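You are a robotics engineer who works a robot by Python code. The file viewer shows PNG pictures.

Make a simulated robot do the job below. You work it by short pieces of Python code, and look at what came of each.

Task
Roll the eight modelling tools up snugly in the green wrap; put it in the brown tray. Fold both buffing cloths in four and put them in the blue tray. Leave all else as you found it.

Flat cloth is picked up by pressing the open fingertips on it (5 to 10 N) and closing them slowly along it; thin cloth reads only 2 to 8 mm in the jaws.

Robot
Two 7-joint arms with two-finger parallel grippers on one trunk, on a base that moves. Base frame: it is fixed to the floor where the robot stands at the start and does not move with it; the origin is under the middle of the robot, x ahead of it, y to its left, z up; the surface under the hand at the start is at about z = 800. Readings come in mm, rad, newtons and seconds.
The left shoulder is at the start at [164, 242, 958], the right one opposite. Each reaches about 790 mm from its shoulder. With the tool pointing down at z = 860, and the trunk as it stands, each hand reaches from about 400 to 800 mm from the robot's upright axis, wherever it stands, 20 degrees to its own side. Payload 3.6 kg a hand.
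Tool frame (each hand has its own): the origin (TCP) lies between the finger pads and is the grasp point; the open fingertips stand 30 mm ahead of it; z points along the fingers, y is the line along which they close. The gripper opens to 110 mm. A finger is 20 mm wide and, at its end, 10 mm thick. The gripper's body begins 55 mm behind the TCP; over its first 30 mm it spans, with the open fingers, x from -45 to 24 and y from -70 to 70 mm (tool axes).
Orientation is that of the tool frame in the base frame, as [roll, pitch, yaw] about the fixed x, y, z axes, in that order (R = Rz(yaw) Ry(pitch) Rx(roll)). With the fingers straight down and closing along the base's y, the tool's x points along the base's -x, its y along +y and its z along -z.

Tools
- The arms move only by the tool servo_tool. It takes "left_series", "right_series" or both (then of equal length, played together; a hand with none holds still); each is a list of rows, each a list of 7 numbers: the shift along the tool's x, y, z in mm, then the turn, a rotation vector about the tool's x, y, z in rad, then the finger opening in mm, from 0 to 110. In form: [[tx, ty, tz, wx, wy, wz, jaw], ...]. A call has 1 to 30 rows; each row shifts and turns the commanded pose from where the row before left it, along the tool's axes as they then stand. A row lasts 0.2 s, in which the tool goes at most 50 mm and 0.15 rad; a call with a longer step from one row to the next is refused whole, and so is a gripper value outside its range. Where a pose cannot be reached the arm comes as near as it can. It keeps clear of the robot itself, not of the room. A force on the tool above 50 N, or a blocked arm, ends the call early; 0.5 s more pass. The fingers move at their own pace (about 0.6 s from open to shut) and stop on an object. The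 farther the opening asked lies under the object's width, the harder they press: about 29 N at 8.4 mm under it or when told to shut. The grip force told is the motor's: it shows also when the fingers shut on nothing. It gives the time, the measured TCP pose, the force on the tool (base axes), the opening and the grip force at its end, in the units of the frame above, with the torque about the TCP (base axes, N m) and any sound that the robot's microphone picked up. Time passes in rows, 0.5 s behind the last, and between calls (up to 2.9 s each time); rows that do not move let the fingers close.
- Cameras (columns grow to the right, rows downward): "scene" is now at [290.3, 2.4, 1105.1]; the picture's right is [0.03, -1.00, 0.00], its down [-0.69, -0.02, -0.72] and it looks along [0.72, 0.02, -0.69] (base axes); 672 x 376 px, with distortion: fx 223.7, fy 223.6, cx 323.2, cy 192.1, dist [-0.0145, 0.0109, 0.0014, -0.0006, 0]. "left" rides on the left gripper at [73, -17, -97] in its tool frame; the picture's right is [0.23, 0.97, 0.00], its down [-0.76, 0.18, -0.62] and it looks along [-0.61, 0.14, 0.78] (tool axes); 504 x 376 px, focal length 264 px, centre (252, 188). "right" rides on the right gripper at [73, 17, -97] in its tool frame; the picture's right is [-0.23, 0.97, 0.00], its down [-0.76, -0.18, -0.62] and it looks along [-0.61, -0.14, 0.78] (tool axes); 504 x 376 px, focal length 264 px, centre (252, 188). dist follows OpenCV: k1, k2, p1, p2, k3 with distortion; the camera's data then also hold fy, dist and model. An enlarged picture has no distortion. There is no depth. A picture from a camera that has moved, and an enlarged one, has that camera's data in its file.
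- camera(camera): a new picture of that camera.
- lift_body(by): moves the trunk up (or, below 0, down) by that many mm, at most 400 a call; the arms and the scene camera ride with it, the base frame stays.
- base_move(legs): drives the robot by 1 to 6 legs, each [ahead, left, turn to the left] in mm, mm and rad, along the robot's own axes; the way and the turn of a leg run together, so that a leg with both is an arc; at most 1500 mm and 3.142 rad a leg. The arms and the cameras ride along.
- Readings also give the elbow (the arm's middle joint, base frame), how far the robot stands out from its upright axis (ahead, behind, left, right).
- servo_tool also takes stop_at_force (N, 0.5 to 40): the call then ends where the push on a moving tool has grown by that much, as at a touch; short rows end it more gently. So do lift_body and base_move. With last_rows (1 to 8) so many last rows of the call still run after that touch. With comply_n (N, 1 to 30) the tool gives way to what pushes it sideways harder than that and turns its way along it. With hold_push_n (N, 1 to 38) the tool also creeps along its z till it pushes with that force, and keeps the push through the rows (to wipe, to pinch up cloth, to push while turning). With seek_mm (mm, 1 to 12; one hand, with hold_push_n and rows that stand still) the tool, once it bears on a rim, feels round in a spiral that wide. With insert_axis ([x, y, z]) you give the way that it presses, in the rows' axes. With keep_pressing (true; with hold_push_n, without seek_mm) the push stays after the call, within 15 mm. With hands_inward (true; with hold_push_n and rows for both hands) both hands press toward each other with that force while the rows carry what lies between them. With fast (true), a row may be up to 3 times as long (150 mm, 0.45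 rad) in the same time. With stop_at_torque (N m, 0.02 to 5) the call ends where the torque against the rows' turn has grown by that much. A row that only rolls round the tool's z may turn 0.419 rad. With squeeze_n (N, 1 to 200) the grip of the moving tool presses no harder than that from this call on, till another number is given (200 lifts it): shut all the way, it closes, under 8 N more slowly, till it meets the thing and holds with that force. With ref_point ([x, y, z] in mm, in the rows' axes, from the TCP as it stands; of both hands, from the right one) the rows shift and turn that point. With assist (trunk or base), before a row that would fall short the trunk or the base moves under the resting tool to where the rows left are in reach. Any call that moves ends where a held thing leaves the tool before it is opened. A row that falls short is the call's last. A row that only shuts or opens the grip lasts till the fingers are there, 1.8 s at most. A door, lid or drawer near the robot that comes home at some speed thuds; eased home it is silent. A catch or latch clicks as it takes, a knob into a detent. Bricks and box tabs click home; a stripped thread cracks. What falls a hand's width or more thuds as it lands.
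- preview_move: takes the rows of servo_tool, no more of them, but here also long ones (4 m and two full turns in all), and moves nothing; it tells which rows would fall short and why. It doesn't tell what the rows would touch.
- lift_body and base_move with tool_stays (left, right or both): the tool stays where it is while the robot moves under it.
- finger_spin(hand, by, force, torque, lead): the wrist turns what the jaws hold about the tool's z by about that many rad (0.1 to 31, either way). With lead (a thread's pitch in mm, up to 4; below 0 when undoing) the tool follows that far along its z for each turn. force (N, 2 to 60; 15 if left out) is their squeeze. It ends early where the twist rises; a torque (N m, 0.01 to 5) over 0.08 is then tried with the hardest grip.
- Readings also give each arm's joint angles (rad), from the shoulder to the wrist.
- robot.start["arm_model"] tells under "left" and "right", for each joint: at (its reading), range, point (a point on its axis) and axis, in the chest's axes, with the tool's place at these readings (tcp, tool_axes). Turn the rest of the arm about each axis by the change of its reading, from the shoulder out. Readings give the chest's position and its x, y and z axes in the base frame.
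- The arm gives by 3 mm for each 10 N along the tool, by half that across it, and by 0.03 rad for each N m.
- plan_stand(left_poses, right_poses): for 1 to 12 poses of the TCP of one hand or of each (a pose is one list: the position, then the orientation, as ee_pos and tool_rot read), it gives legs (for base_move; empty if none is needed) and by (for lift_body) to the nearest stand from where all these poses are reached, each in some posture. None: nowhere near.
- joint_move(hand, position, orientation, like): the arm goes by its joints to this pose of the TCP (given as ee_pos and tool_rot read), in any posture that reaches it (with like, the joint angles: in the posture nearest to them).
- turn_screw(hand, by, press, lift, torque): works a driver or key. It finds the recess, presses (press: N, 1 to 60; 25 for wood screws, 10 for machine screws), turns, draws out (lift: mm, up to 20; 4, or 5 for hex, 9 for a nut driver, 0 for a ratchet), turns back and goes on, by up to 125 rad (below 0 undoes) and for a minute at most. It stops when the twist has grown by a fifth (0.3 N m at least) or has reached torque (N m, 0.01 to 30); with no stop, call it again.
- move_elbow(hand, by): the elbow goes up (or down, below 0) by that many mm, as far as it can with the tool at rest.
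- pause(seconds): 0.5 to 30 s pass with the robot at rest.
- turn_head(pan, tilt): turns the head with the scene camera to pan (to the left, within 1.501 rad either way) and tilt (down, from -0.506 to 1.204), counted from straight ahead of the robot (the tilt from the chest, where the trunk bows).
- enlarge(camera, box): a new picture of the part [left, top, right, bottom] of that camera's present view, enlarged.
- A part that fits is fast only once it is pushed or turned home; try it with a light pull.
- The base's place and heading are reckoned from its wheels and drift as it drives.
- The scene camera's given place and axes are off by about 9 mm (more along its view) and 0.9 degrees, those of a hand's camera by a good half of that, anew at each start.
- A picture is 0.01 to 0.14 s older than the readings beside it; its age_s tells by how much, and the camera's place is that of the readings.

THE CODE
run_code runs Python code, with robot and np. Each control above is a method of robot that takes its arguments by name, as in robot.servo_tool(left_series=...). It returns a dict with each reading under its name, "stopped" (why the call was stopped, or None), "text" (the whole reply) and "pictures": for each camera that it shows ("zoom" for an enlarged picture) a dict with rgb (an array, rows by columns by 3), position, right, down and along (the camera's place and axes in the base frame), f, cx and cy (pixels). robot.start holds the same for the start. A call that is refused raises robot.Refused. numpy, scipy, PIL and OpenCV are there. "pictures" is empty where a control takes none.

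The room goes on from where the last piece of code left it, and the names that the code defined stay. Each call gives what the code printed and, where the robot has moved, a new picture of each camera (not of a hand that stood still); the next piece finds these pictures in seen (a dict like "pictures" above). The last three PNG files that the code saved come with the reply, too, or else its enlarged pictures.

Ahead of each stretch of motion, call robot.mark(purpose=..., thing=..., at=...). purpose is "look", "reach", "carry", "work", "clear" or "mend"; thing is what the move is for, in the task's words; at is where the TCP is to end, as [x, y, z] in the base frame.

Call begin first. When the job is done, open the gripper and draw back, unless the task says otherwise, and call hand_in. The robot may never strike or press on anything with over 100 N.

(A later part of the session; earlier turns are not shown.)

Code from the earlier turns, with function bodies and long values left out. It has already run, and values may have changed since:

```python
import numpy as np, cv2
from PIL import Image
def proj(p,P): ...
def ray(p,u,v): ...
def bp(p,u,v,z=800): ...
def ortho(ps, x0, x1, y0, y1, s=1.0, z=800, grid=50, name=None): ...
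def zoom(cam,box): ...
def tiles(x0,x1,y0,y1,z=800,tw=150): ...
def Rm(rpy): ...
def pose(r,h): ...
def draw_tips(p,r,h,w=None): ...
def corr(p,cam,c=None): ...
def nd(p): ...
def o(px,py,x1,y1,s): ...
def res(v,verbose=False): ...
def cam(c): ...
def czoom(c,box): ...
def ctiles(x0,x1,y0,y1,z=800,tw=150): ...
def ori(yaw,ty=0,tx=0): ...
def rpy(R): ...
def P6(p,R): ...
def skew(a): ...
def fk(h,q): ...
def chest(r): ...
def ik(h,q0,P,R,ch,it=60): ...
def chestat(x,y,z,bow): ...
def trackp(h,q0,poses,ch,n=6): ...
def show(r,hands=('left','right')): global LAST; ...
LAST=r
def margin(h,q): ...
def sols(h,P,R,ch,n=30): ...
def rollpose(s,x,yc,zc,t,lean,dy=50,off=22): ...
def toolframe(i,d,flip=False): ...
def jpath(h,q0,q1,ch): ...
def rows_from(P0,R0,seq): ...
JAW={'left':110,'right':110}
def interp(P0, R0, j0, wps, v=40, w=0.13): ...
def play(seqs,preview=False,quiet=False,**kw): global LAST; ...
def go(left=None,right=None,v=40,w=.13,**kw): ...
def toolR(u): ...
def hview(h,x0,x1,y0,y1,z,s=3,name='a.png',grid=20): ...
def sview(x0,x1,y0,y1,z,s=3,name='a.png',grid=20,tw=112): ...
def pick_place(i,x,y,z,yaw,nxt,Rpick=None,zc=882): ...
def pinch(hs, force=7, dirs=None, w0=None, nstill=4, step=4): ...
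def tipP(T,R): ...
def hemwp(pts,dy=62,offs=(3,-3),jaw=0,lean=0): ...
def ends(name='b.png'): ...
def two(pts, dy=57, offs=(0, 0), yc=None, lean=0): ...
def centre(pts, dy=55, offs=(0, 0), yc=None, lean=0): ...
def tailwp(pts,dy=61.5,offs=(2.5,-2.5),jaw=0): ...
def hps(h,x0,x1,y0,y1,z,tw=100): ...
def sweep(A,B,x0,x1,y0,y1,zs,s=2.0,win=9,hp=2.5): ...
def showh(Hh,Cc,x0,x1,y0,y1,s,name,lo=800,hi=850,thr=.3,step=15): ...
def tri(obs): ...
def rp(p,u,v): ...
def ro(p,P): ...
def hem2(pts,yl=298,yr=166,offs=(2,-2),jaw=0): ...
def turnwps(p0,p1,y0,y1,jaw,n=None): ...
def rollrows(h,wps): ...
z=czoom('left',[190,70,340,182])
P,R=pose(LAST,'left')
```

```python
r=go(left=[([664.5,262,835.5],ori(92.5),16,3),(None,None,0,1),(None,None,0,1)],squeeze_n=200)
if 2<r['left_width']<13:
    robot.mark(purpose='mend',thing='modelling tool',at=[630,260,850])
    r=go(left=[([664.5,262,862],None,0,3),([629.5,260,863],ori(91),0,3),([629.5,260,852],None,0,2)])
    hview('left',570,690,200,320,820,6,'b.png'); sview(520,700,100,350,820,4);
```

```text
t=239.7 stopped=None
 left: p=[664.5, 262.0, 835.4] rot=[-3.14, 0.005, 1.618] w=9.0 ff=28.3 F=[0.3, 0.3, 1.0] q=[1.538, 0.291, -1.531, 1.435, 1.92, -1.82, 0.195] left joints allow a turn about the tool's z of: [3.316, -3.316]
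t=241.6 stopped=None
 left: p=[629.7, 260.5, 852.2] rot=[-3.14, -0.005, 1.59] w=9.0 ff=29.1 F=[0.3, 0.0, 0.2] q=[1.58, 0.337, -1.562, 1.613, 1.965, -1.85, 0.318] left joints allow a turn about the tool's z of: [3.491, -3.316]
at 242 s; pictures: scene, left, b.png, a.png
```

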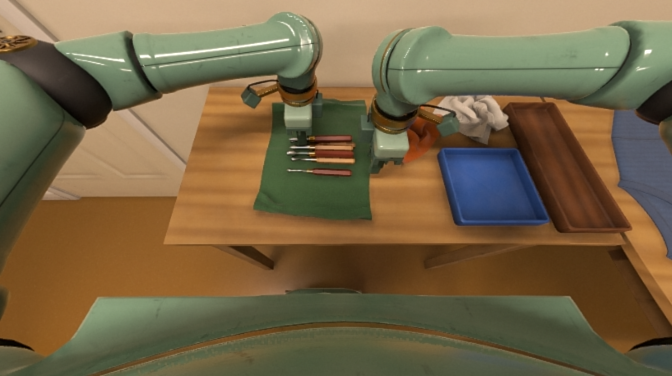

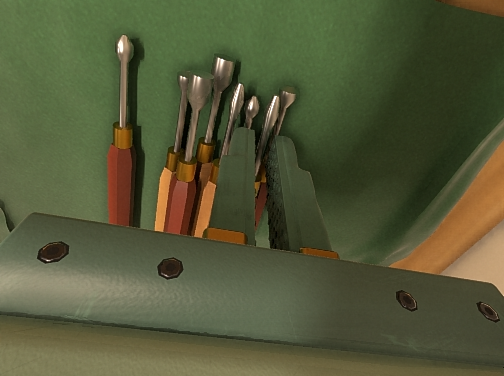

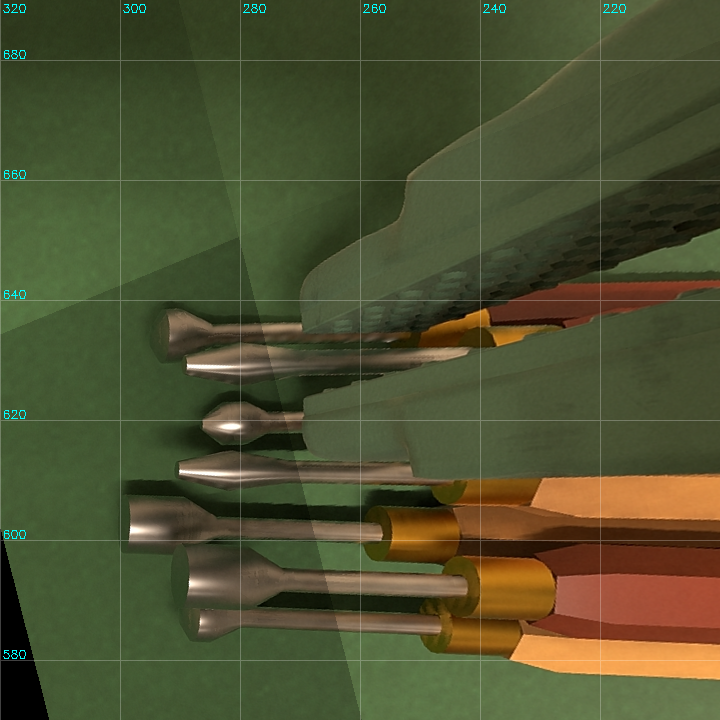

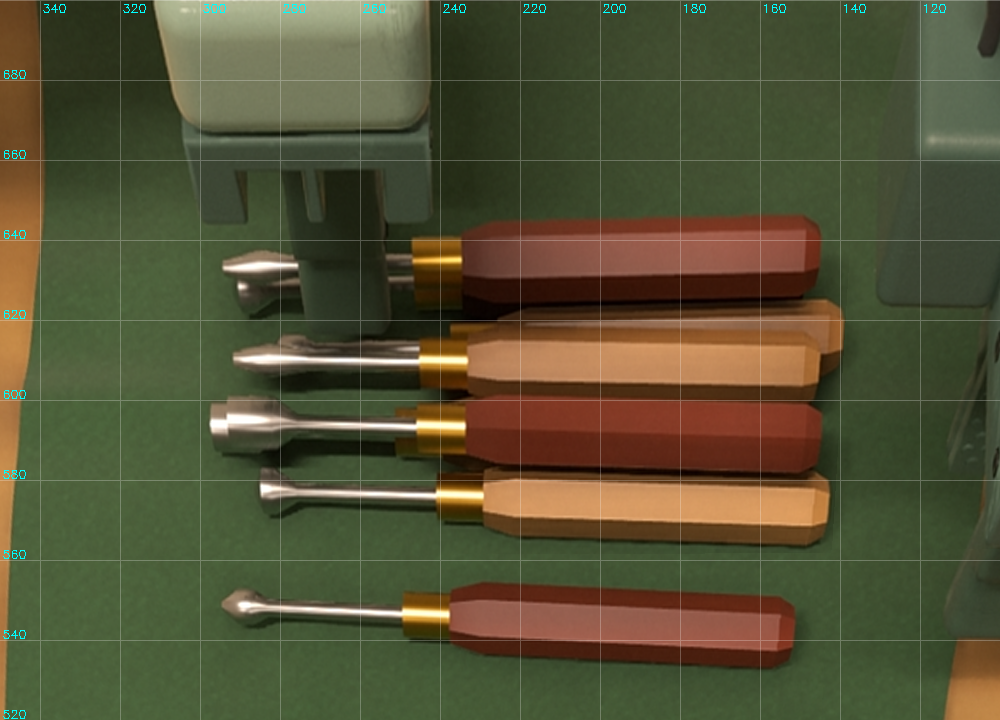

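```python
r=go(left=[([630.5,260,850],None,0,2),([632.5,260,850],None,14,1),(None,None,14,1),([633,260,872],None,14,2)],quiet=True)
robot.mark(purpose='mend',thing='modelling tool',at=[552,200,835])
r=go(left=[([740,300,880],ori(90),30,5)],right=[(None,None,28,2),([552,200,866],ori(-92),26,3),([552,200,834.5],None,26,3),(None,None,0,1),(None,None,0,1)],squeeze_n=200)
if 13<r['right_width']<18:
    robot.mark(purpose='mend',thing='modelling tool',at=[602,198,862])
    r=go(right=[([553,200,874],None,0,3),([603,198,876],ori(-90.5),0,3),([603,198,866],None,0,2)])
    hview('right',550,690,110,300,822,5,'b.png'); sview(520,700,100,350,822,4);
```

```text
t=245.9 stopped=None
 left: p=[740.7, 299.8, 879.8] rot=[-3.138, 0.003, 1.568] w=30.0 ff=0.0 F=[-0.1, 0.0, -0.1] q=[1.616, 0.239, -1.447, 1.094, 2.011, -1.911, -0.112]
 right: p=[551.3, 199.6, 833.8] rot=[-3.14, 0.0, -1.604] w=15.4 ff=28.7 F=[-0.4, 0.0, 0.5] q=[1.595, 0.265, -1.684, 1.822, 1.897, -1.758, 0.583] left joints allow a turn about the tool's z of: [2.967, -3.491] right joints allow a turn about the tool's z of: [3.142, -4.014]
t=247.8 stopped=None
 right: p=[603.3, 198.4, 866.5] rot=[3.14, -0.002, -1.585] w=15.4 ff=29.0 F=[-0.2, 0.5, 0.5] q=[1.644, 0.246, -1.611, 1.648, 2.009, -1.826, 0.424] right joints allow a turn about the tool's z of: [3.316, -3.84]
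at 248 s; pictures: scene, right, left, b.png, a.png
```

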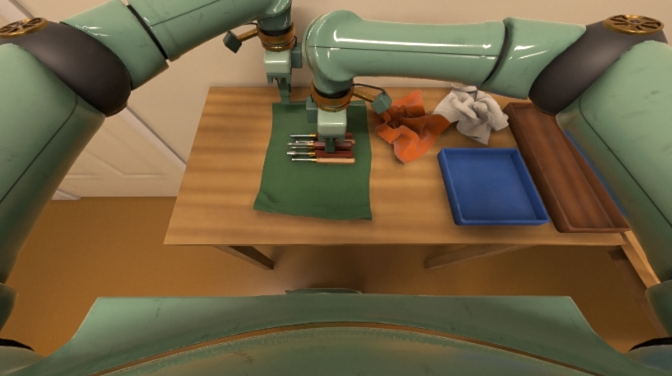

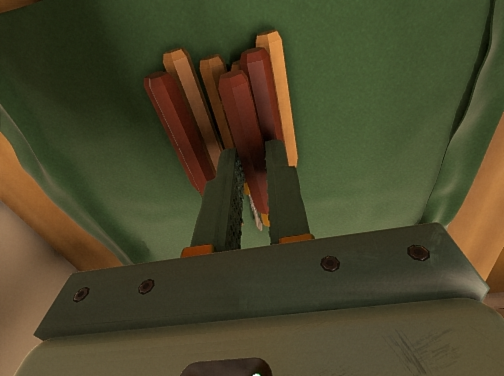

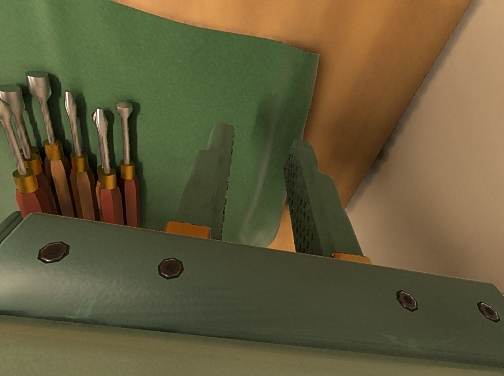

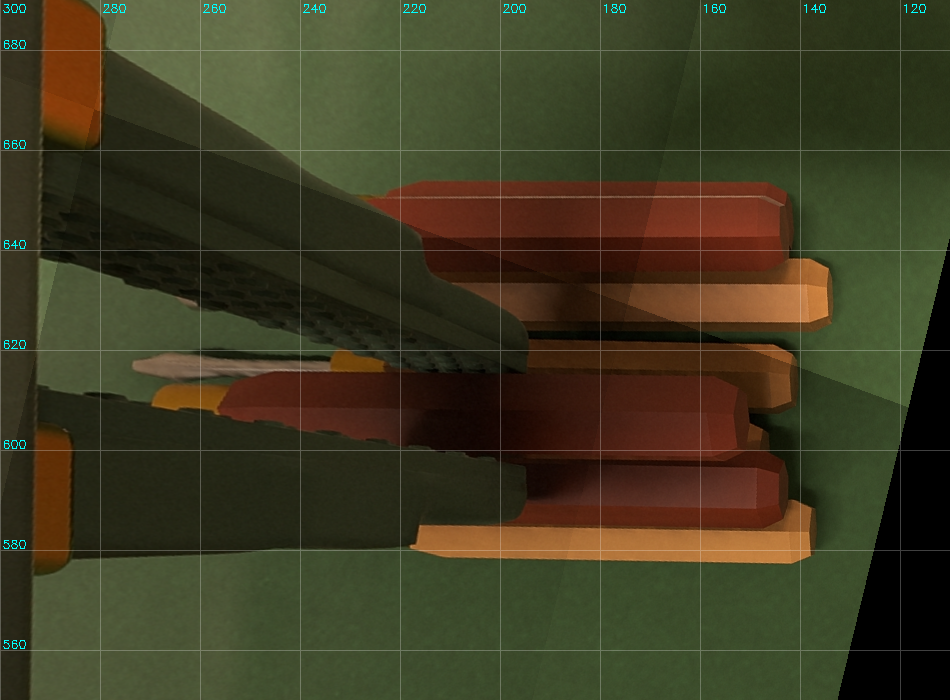

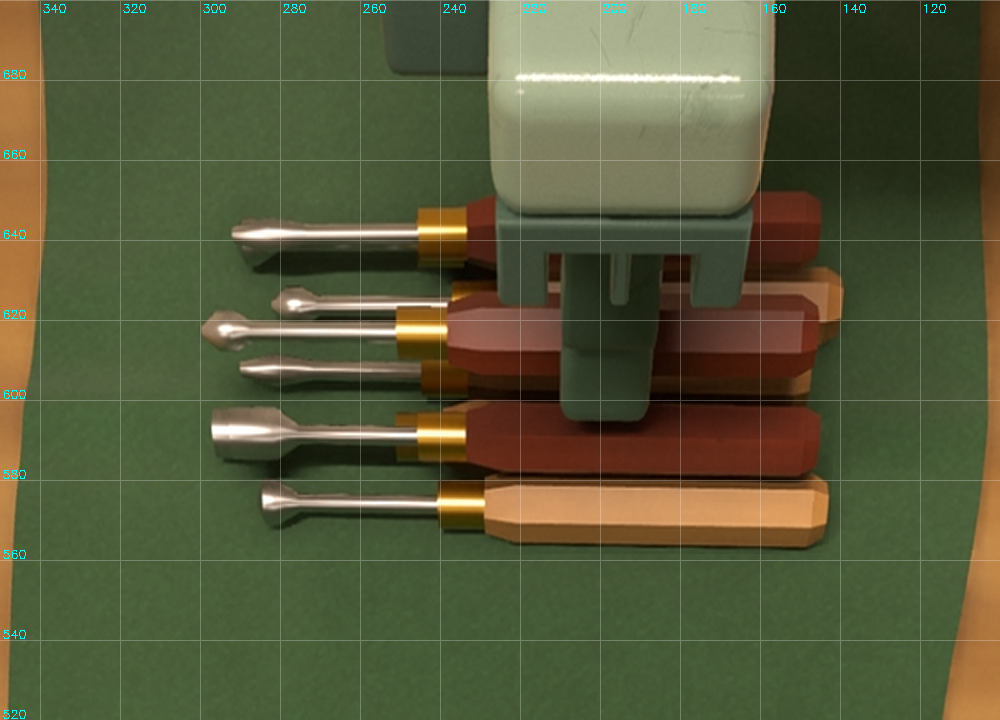

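```python
r=go(right=[([615,198,858],ori(-90.5),0,2),(None,None,0,1),(None,None,22,1),(None,None,22,1),([615,197,872],None,40,2),([615,192,872],None,100,2)],quiet=True)
robot.mark(purpose='work',thing='modelling tools',at=[615,192,835])
r=go(right=[([615,192,835],ori(-90),100,3),(None,None,80,3),(None,None,64,3),(None,None,48,3),(None,None,30,3),(None,None,30,3)],squeeze_n=20)
zl=czoom('left',[0,40,200,190]); zr=czoom('right',[150,0,390,180])
Image.fromarray(np.hstack([zl['rgb'],zr['rgb']])).resize((1512,564),Image.BICUBIC).save('c.png'); sview(520,700,100,350,815,4);
```

```text
t=261.6 stopped=None
 right: p=[614.0, 193.2, 844.8] rot=[-3.14, 0.004, -1.562] w=29.2 ff=6.3 F=[-2.8, -1.0, 22.4] q=[1.59, 0.25, -1.609, 1.593, 1.944, -1.796, 0.333] right joints allow a turn about the tool's z of: [3.316, -3.491]
at 262 s; pictures: scene, right, c.png, a.png
```

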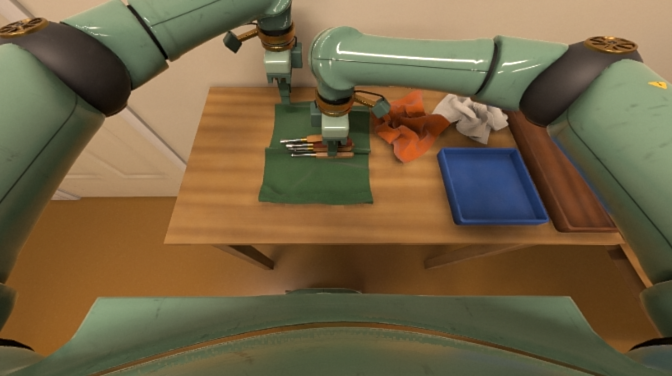

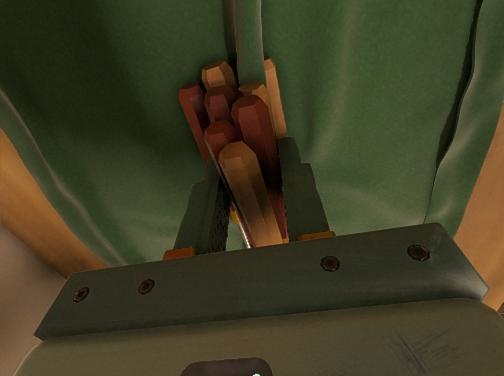

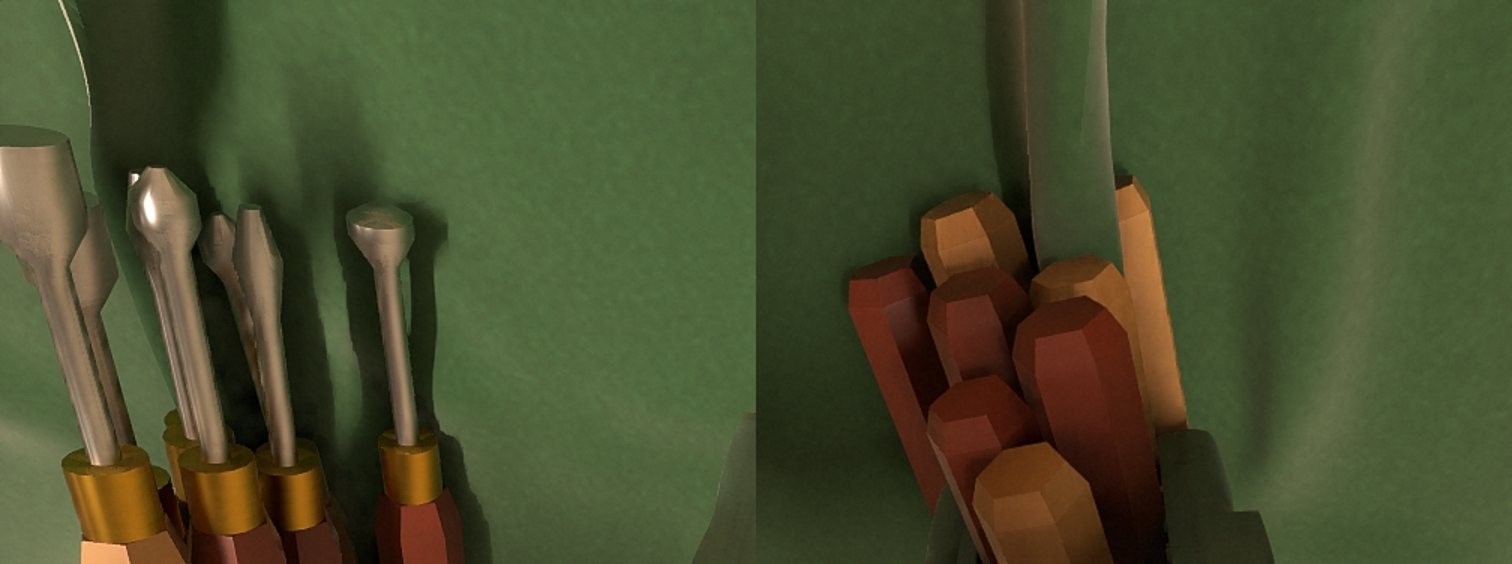

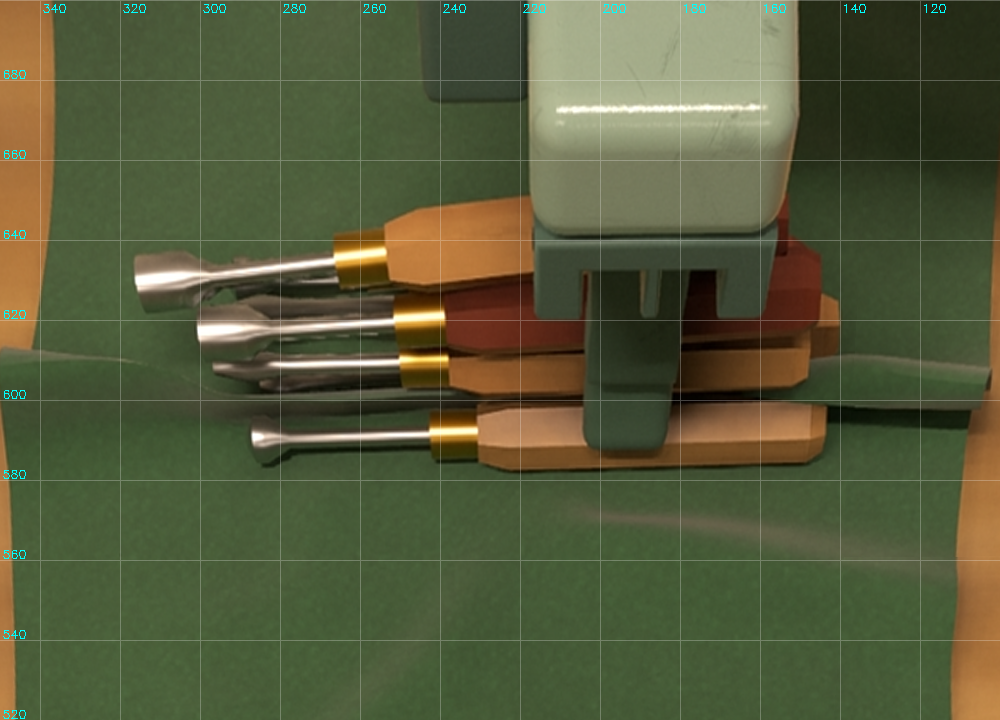

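```python
show(LAST,['left','right'])
sview(400,840,30,430,800,2,name='a.png')
```

```text
t=261.6 stopped=None
 left: p=[739.2, 300.1, 881.1] rot=[-3.14, 0.002, 1.568] w=30.0 ff=0.0 F=[0.1, 0.0, 0.0] q=[1.616, 0.239, -1.447, 1.094, 2.011, -1.911, -0.112]
 right: p=[614.0, 193.2, 844.8] rot=[-3.14, 0.004, -1.562] w=29.2 ff=6.3 F=[-2.8, -1.0, 22.4] q=[1.59, 0.25, -1.609, 1.593, 1.944, -1.796, 0.333] right joints allow a turn about the tool's z of: [3.316, -3.491]
at 262 s; pictures: a.png
```

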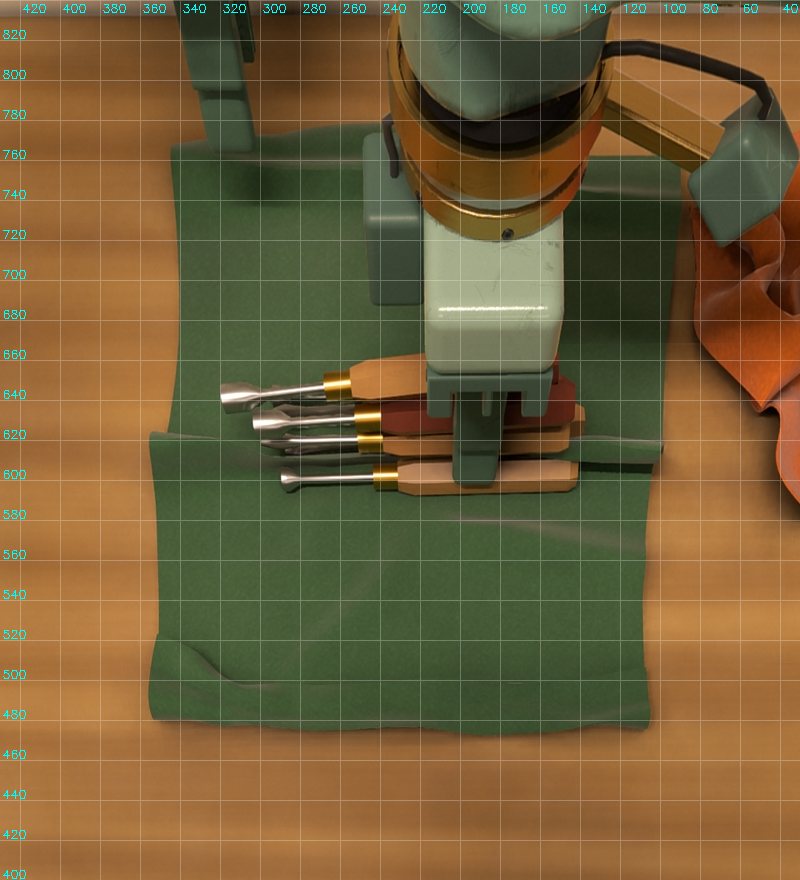

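```python
pr=cam('right'); pl=cam('left'); ps=cam('scene')
Image.fromarray(np.hstack([pl['rgb'],pr['rgb']])).save('a.png')
z=czoom('right',[120,90,380,300]); Image.fromarray(z['rgb']).save('b.png')
Image.fromarray(ps['rgb']).save('c.png')
print(pr['position'],pl['position'])
```

```text
[596.995 110.231 946.393] [718.413 367.322 973.004]
at 262 s; pictures: a.png, b.png, c.png
```

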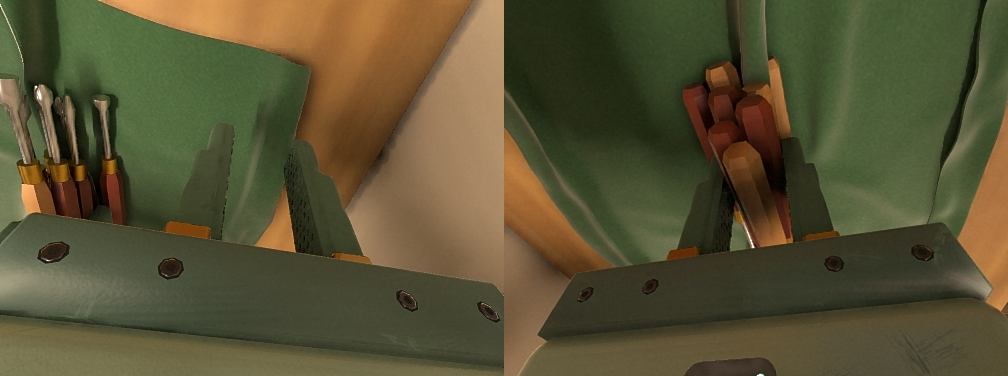

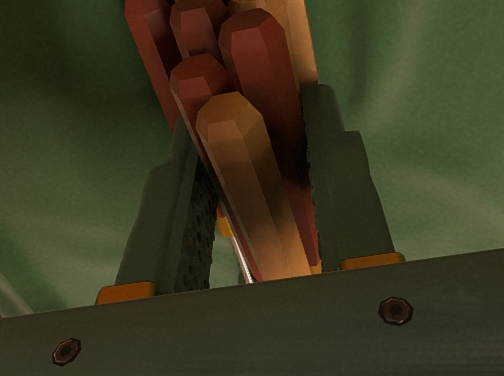

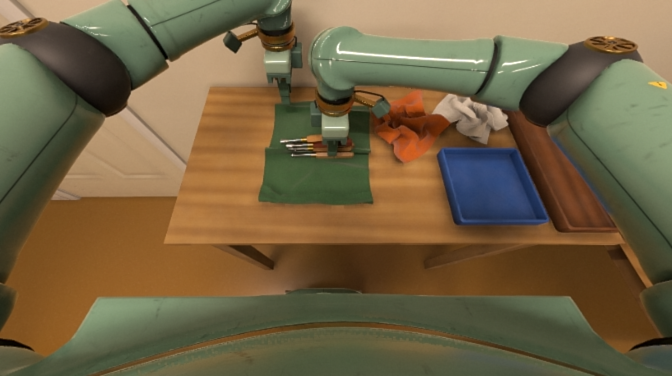

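```python
robot.mark(purpose='clear',thing='modelling tools',at=[600,195,905])
rows=[[0,0,-4,0,0,0,30],[0,0,-4,0,0,0,30]]+[[0,0,0,0,0,0,j] for j in (34,38,42,46,50,54)]+[[0,0,-4,0,0,0,58],[0,0,-8,0,0,0,62],[0,0,-14,0,0,0,66],[0,0,-20,0,0,0,68],[0,0,-16,0,0,0,68]]
r=robot.servo_tool(right_series=rows); JAW['right']=68; show(r,['right'])
sview(400,840,30,430,800,2,name='a.png')
z=czoom('right',[110,60,400,280]); Image.fromarray(z['rgb']).save('b.png')
```

```text
t=265.1 stopped=None
 right: p=[614.6, 191.8, 905.4] rot=[-3.14, 0.003, -1.569] w=69.0 ff=0.0 F=[0.0, 0.1, 0.6] q=[1.726, 0.265, -1.588, 1.641, 2.112, -1.868, 0.396] right joints allow a turn about the tool's z of: [3.316, -3.84]
at 265 s; pictures: scene, right, a.png, b.png
```

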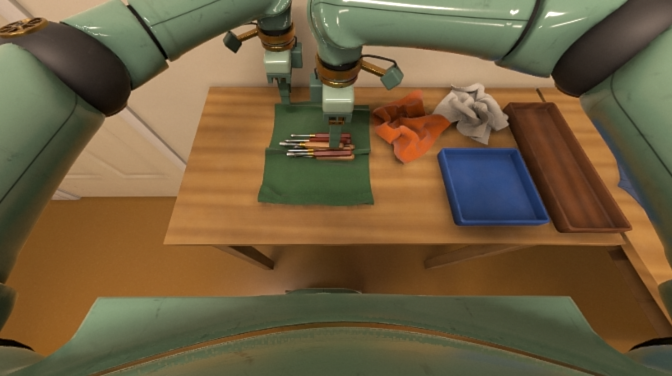

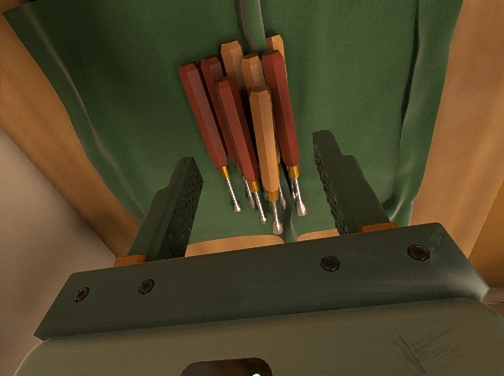

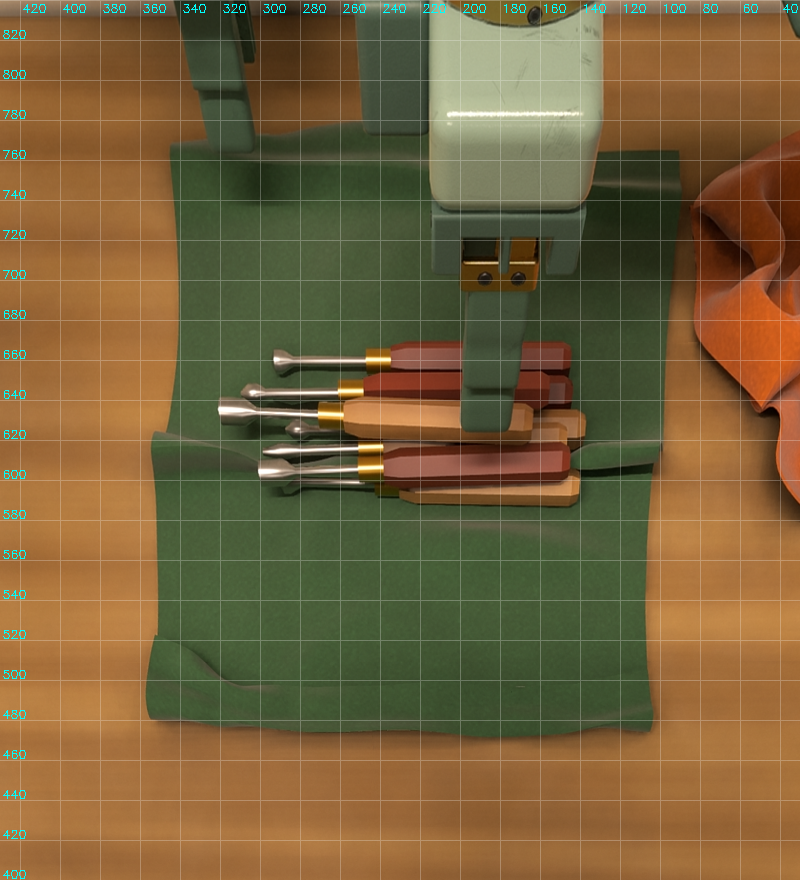

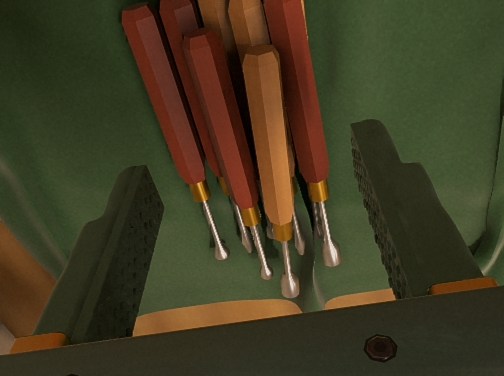

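```python
hview('right',540,700,110,330,809,4,name='a.png',grid=10)
sview(440,560,80,380,803,3.5,name='b.png',grid=10,tw=80)
r=go(left=[([640,310,905],ori(110),60),([520,260,880],ori(160),100),([487,230,850],ori(180),110),([487,230,834],ori(180),110),([400,230,833],ori(180),110)],preview=True)
```

```text
left hand would fall short: row 16, 17 (row 16: the arm would meet the robot's body; short by 4.0 mm and 0.0 rad; the last pose is in reach with the trunk moved by 50.0 mm; with assist the robot looks for a place from which the rows are in reach)
at 265 s; pictures: scene, a.png, b.png
```

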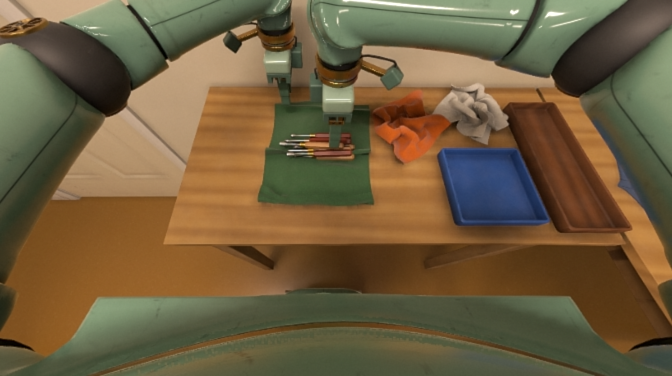

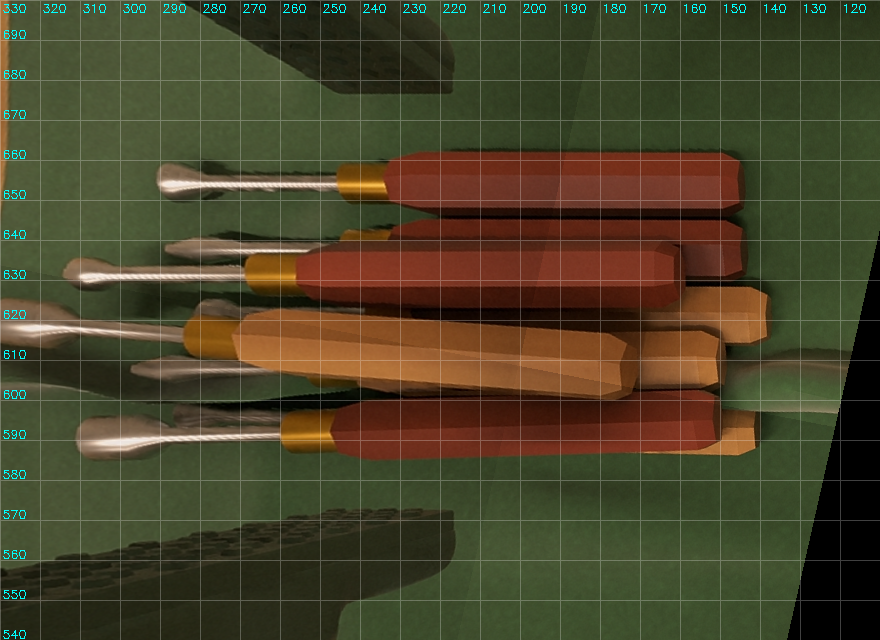

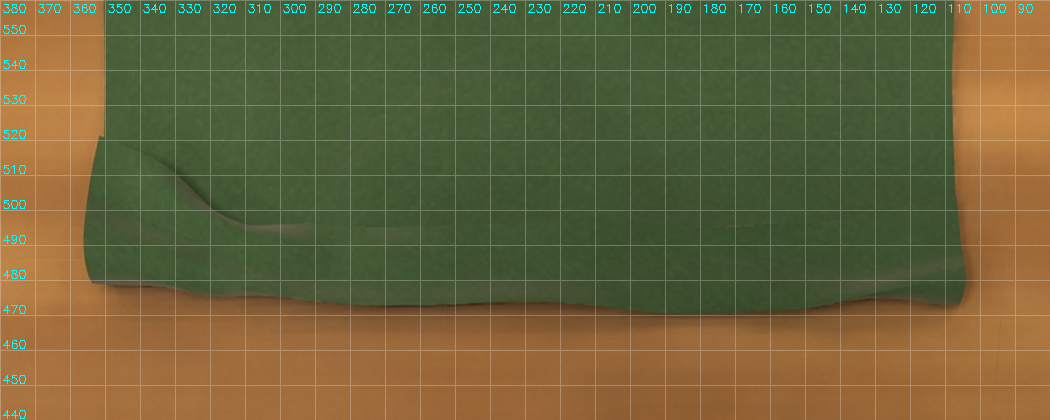

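```python
R1=ori(180,15)
wl=[([650,310,905],ori(112),50),([560,285,885],ori(150,5),85),(tipP([520,228,830],R1),R1,110),(tipP([520,222,806],R1),R1,110),(tipP([396,222,805],R1),R1,110)]
r=go(left=wl,right=[([623,205,880],ori(-90,2),88),([623,205,836],ori(-90,2),88)],preview=True)
# reach of the later pinch of the near hem
def prev_long(**k):
    rows={h:rows_from(*pose(LAST,h),s) for h,s in k.items()}
    r=robot.preview_move(**{h+'_series':x for h,x in rows.items()}); print(r['text'])
prev_long(left=[([600,298,900],ori(90),30),([420,298,860],ori(90),30),([420,298,833],ori(90),30),([440,298,900],ori(90),30),([520,298,970],ori(90),30)],right=[([600,166,900],ori(-90),30),([420,166,860],ori(-90),30),([420,166,833],ori(-90),30),([440,166,900],ori(-90),30),([520,166,970],ori(-90),30)])
hview('left',700,810,220,370,803,5,name='a.png',grid=10)
sview(700,810,80,370,803,3.5,name='b.png',grid=10,tw=80)
```

```text
left hand would fall short: row 11, 12, 13, 14, 15 (row 11: the arm would meet the other arm; short by 8.0 mm and 0.07 rad; the last pose is in reach with the trunk moved by 50.0 mm; with assist the robot looks for a place from which the rows are in reach)
every row is in reach
at 265 s; pictures: scene, a.png, b.png
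```

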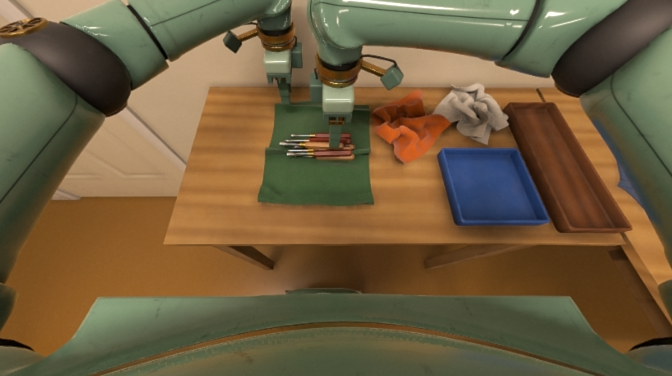

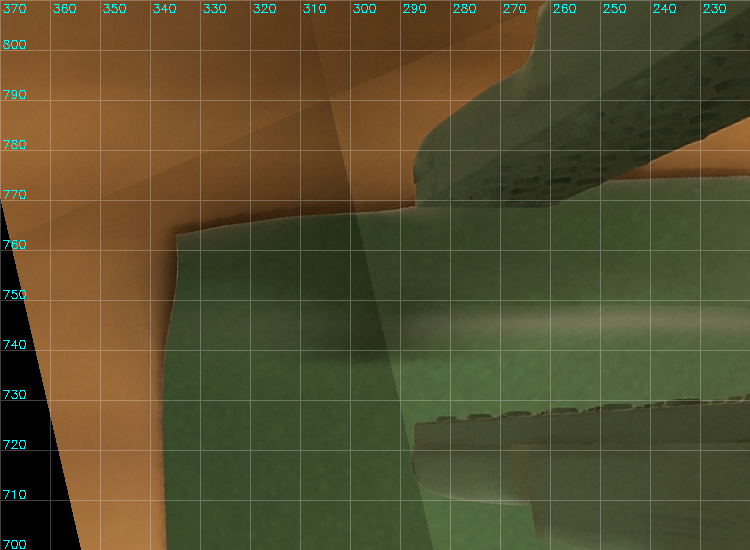

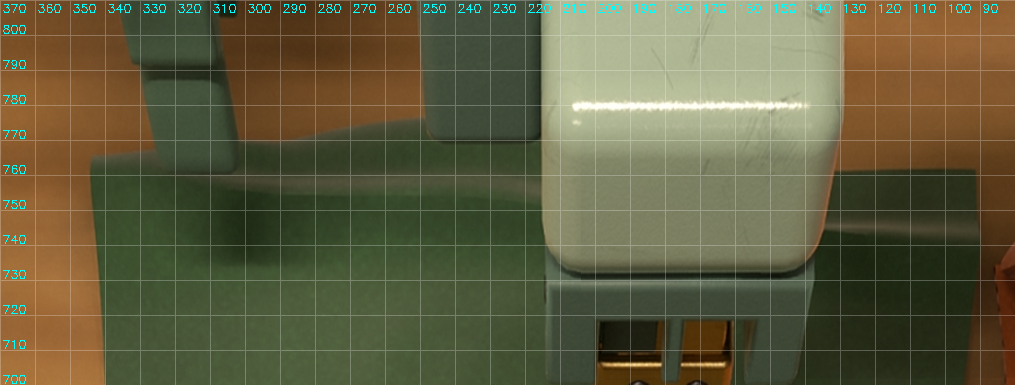

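```python
def sw(x,t,z=803.0,y=222,j=110,n=None):
    R=ori(180,t); w=(tipP([x,y,z+10*abs(np.sin(np.radians(t)))],R),R,j)
    return w if n is None else w+(n,)
wl=[([650,320,905],ori(112),50),([550,295,880],ori(150,-8),85),sw(512,-12,828,232),sw(512,-12,806),sw(470,0),sw(430,8),sw(397,14)]
r=go(left=wl,right=[([623,205,880],ori(-90,2),88),([623,205,836],ori(-90,2),88)],preview=True)
```

```text
left hand would fall short: row 20 (row 20: the arm would meet the robot's body; short by 7.0 mm and 0.035 rad; the last pose is in reach with the trunk moved by 50.0 mm; with assist the robot looks for a place from which the rows are in reach)
at 265 s; pictures: scene
```

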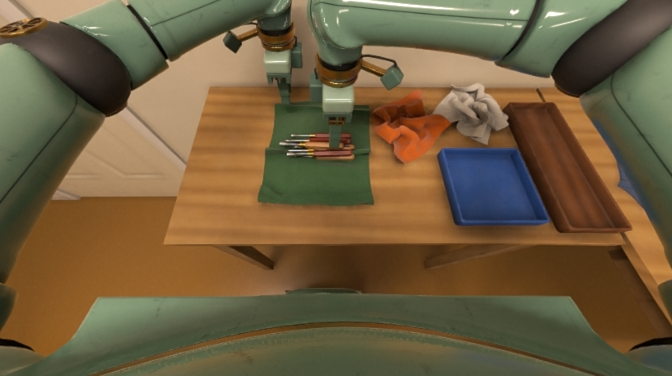

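```python
wl=[([650,320,905],ori(112),50),([550,295,880],ori(150,-8),85),sw(512,-12,828,232),sw(512,-12,806),sw(470,0),sw(430,12),sw(400,22)]
r=go(left=wl,right=[([623,205,880],ori(-90,2),88),([623,205,836],ori(-90,2),88)],preview=True)
robot.mark(purpose='mend',thing='green wrap',at=[623,205,834])
r=go(left=wl[:3]+[sw(512,-12,810,n=2)],right=[([623,205,893],ori(-90,2),88,3),([623,205,880],ori(-90,2),88,2)])
z=czoom('right',[110,60,400,280]); Image.fromarray(z['rgb']).save('b.png')
hview('right',540,700,110,330,812,4,name='a.png',grid=10)
```

```text
every row is in reach
t=268.7 stopped=None
 left: p=[504.8, 222.4, 840.5] rot=[3.14, 0.213, -3.14] w=110.0 ff=0.1 F=[0.2, 0.4, -0.7] q=[1.735, 0.227, -1.862, 2.11, 1.688, -1.698, 2.473]
 right: p=[623.0, 204.8, 879.5] rot=[3.1, -0.002, -1.569] w=88.0 ff=0.1 F=[-0.3, -0.2, 0.6] q=[1.672, 0.201, -1.595, 1.518, 2.096, -1.855, 0.335] left joints allow a turn about the tool's z of: [5.585, -0.524] right joints allow a turn about the tool's z of: [3.316, -3.84]
at 269 s; pictures: scene, right, left, b.png, a.png
```

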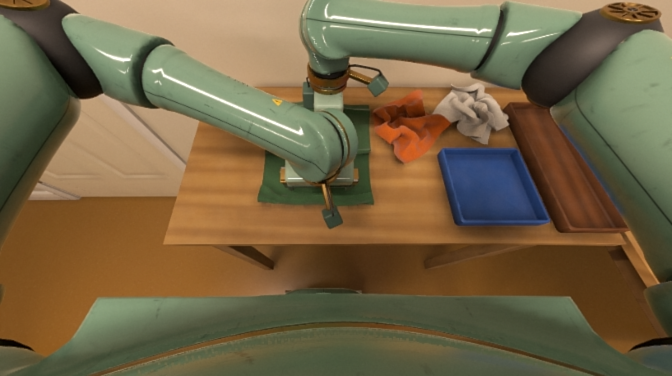

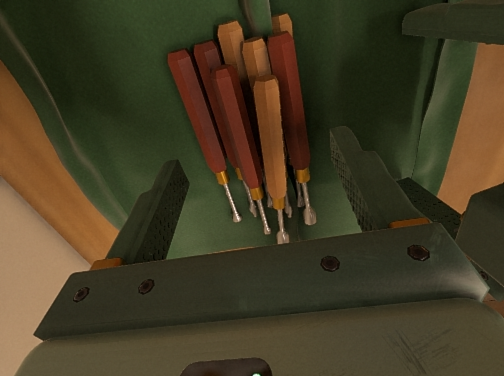

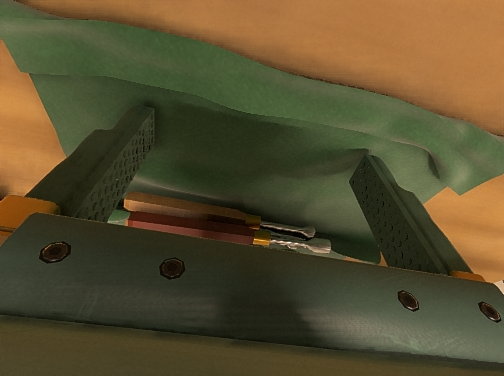

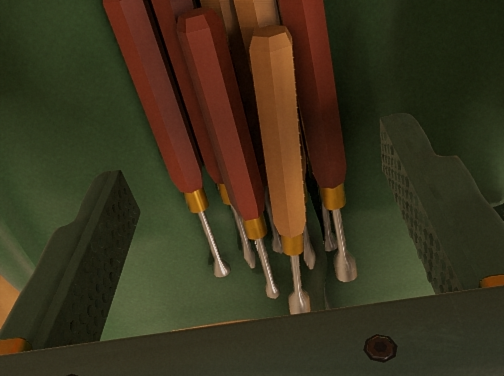

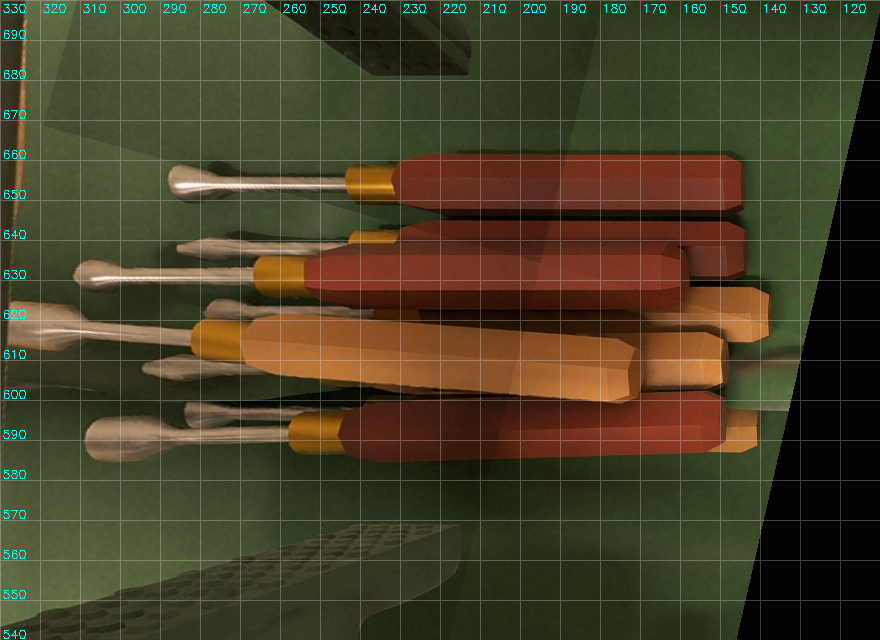

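```python
robot.mark(purpose='mend',thing='green wrap',at=[624,205,834])
r=go(right=[([624,205,850],ori(-90,2),88,2),([625,205,836],ori(-90,2),84,3)],left=[sw(512,-12,805,n=5)],squeeze_n=200)
if not r['stopped']:
    r=robot.servo_tool(right_series=[[0,0,0,0,0,0,84]]*4,hold_push_n=8,keep_pressing=True); show(r,['right'])
z=czoom('right',[110,30,400,250]); Image.fromarray(z['rgb']).save('b.png')
```

```text
t=270.0 stopped=None
 left: p=[505.8, 221.5, 836.5] rot=[-3.141, 0.213, -3.141] w=110.0 ff=0.0 F=[0.0, 0.4, -0.8] q=[1.723, 0.225, -1.866, 2.101, 1.674, -1.693, 2.466]
 right: p=[625.4, 205.1, 836.1] rot=[3.105, -0.002, -1.569] w=83.6 ff=0.1 F=[-0.9, 0.4, 0.8] q=[1.581, 0.188, -1.611, 1.475, 1.977, -1.794, 0.281] left joints allow a turn about the tool's z of: [5.411, -0.524] right joints allow a turn about the tool's z of: [3.316, -3.491]
t=271.1 stopped=None
 right: p=[625.1, 205.4, 831.8] rot=[3.117, 0.0, -1.573] w=83.6 ff=0.0 F=[-0.4, -0.5, 7.4] q=[1.573, 0.19, -1.614, 1.478, 1.951, -1.782, 0.283] right joints allow a turn about the tool's z of: [3.316, -3.491]
at 271 s; pictures: scene, right, left, b.png
```

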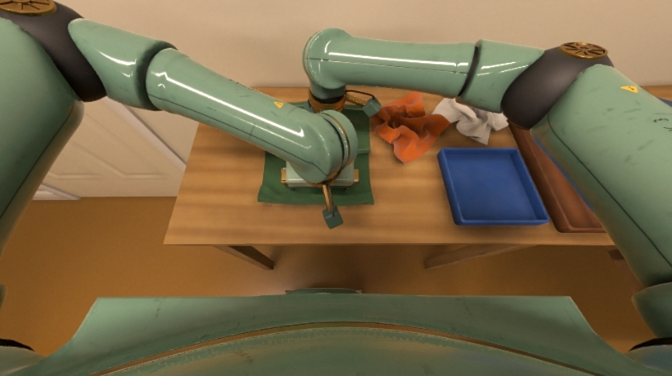

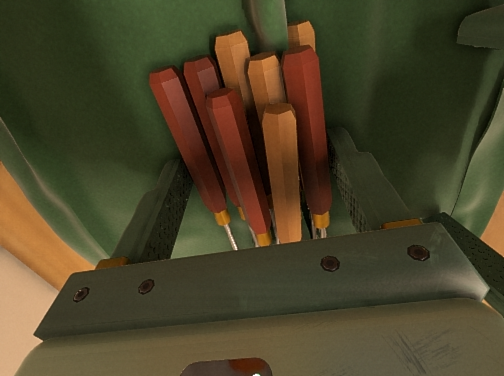

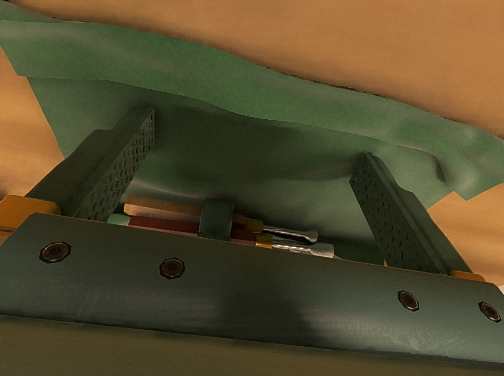

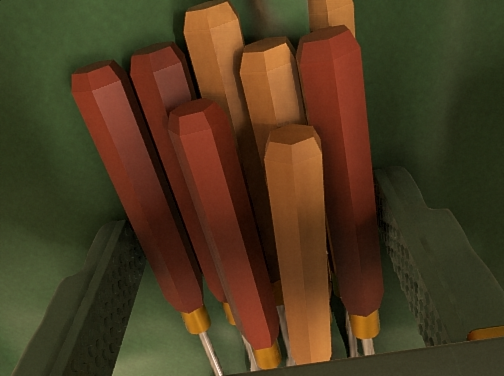

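```python
robot.mark(purpose='work',thing='green wrap',at=[464,222,833])
r=go(left=[sw(512,-12,805,n=4),sw(490,-7,805,n=3),sw(464,0,805,n=4)],hold_push_n=3.5)
show(r,['right'])
z=czoom('right',[110,10,400,230]); Image.fromarray(z['rgb']).save('b.png')
```

```text
t=273.8 stopped=None
 left: p=[466.0, 221.9, 832.3] rot=[-3.135, 0.003, -3.14] w=110.0 ff=0.1 F=[2.3, -0.2, 5.5] q=[1.691, 0.239, -1.84, 2.103, 1.829, -1.63, 2.393] left joints allow a turn about the tool's z of: [5.76, -0.698]
t=273.8 stopped=None
 right: p=[625.1, 205.5, 831.6] rot=[3.121, 0.0, -1.574] w=83.6 ff=0.1 F=[-1.7, -0.7, 8.5] q=[1.573, 0.19, -1.614, 1.482, 1.948, -1.78, 0.286] left joints allow a turn about the tool's z of: [5.76, -0.698]
at 274 s; pictures: scene, left, b.png
```

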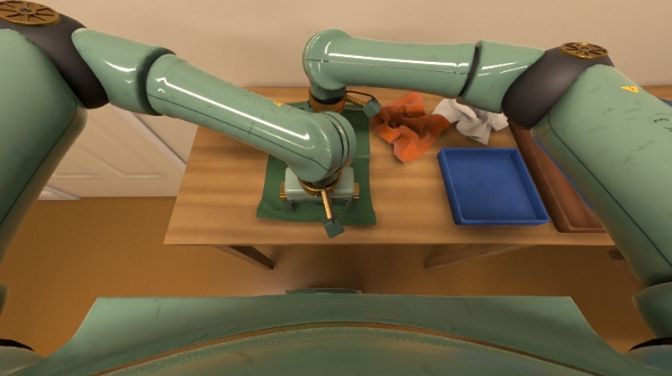

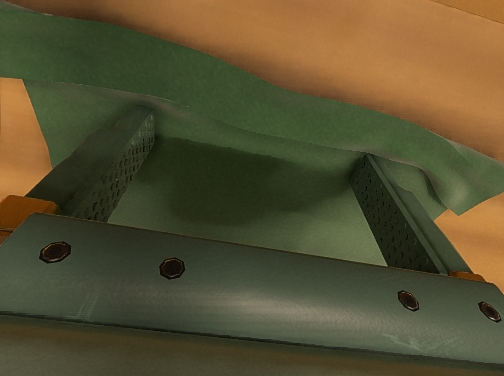

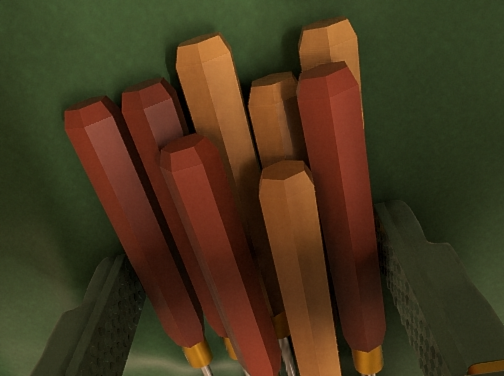

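```python
sview(380,840,30,430,802,2,name='a.png')
pr=cam('right'); Image.fromarray(pr['rgb']).resize((1008,752)).save('b.png')
```

```text
at 274 s; pictures: a.png, b.png
```

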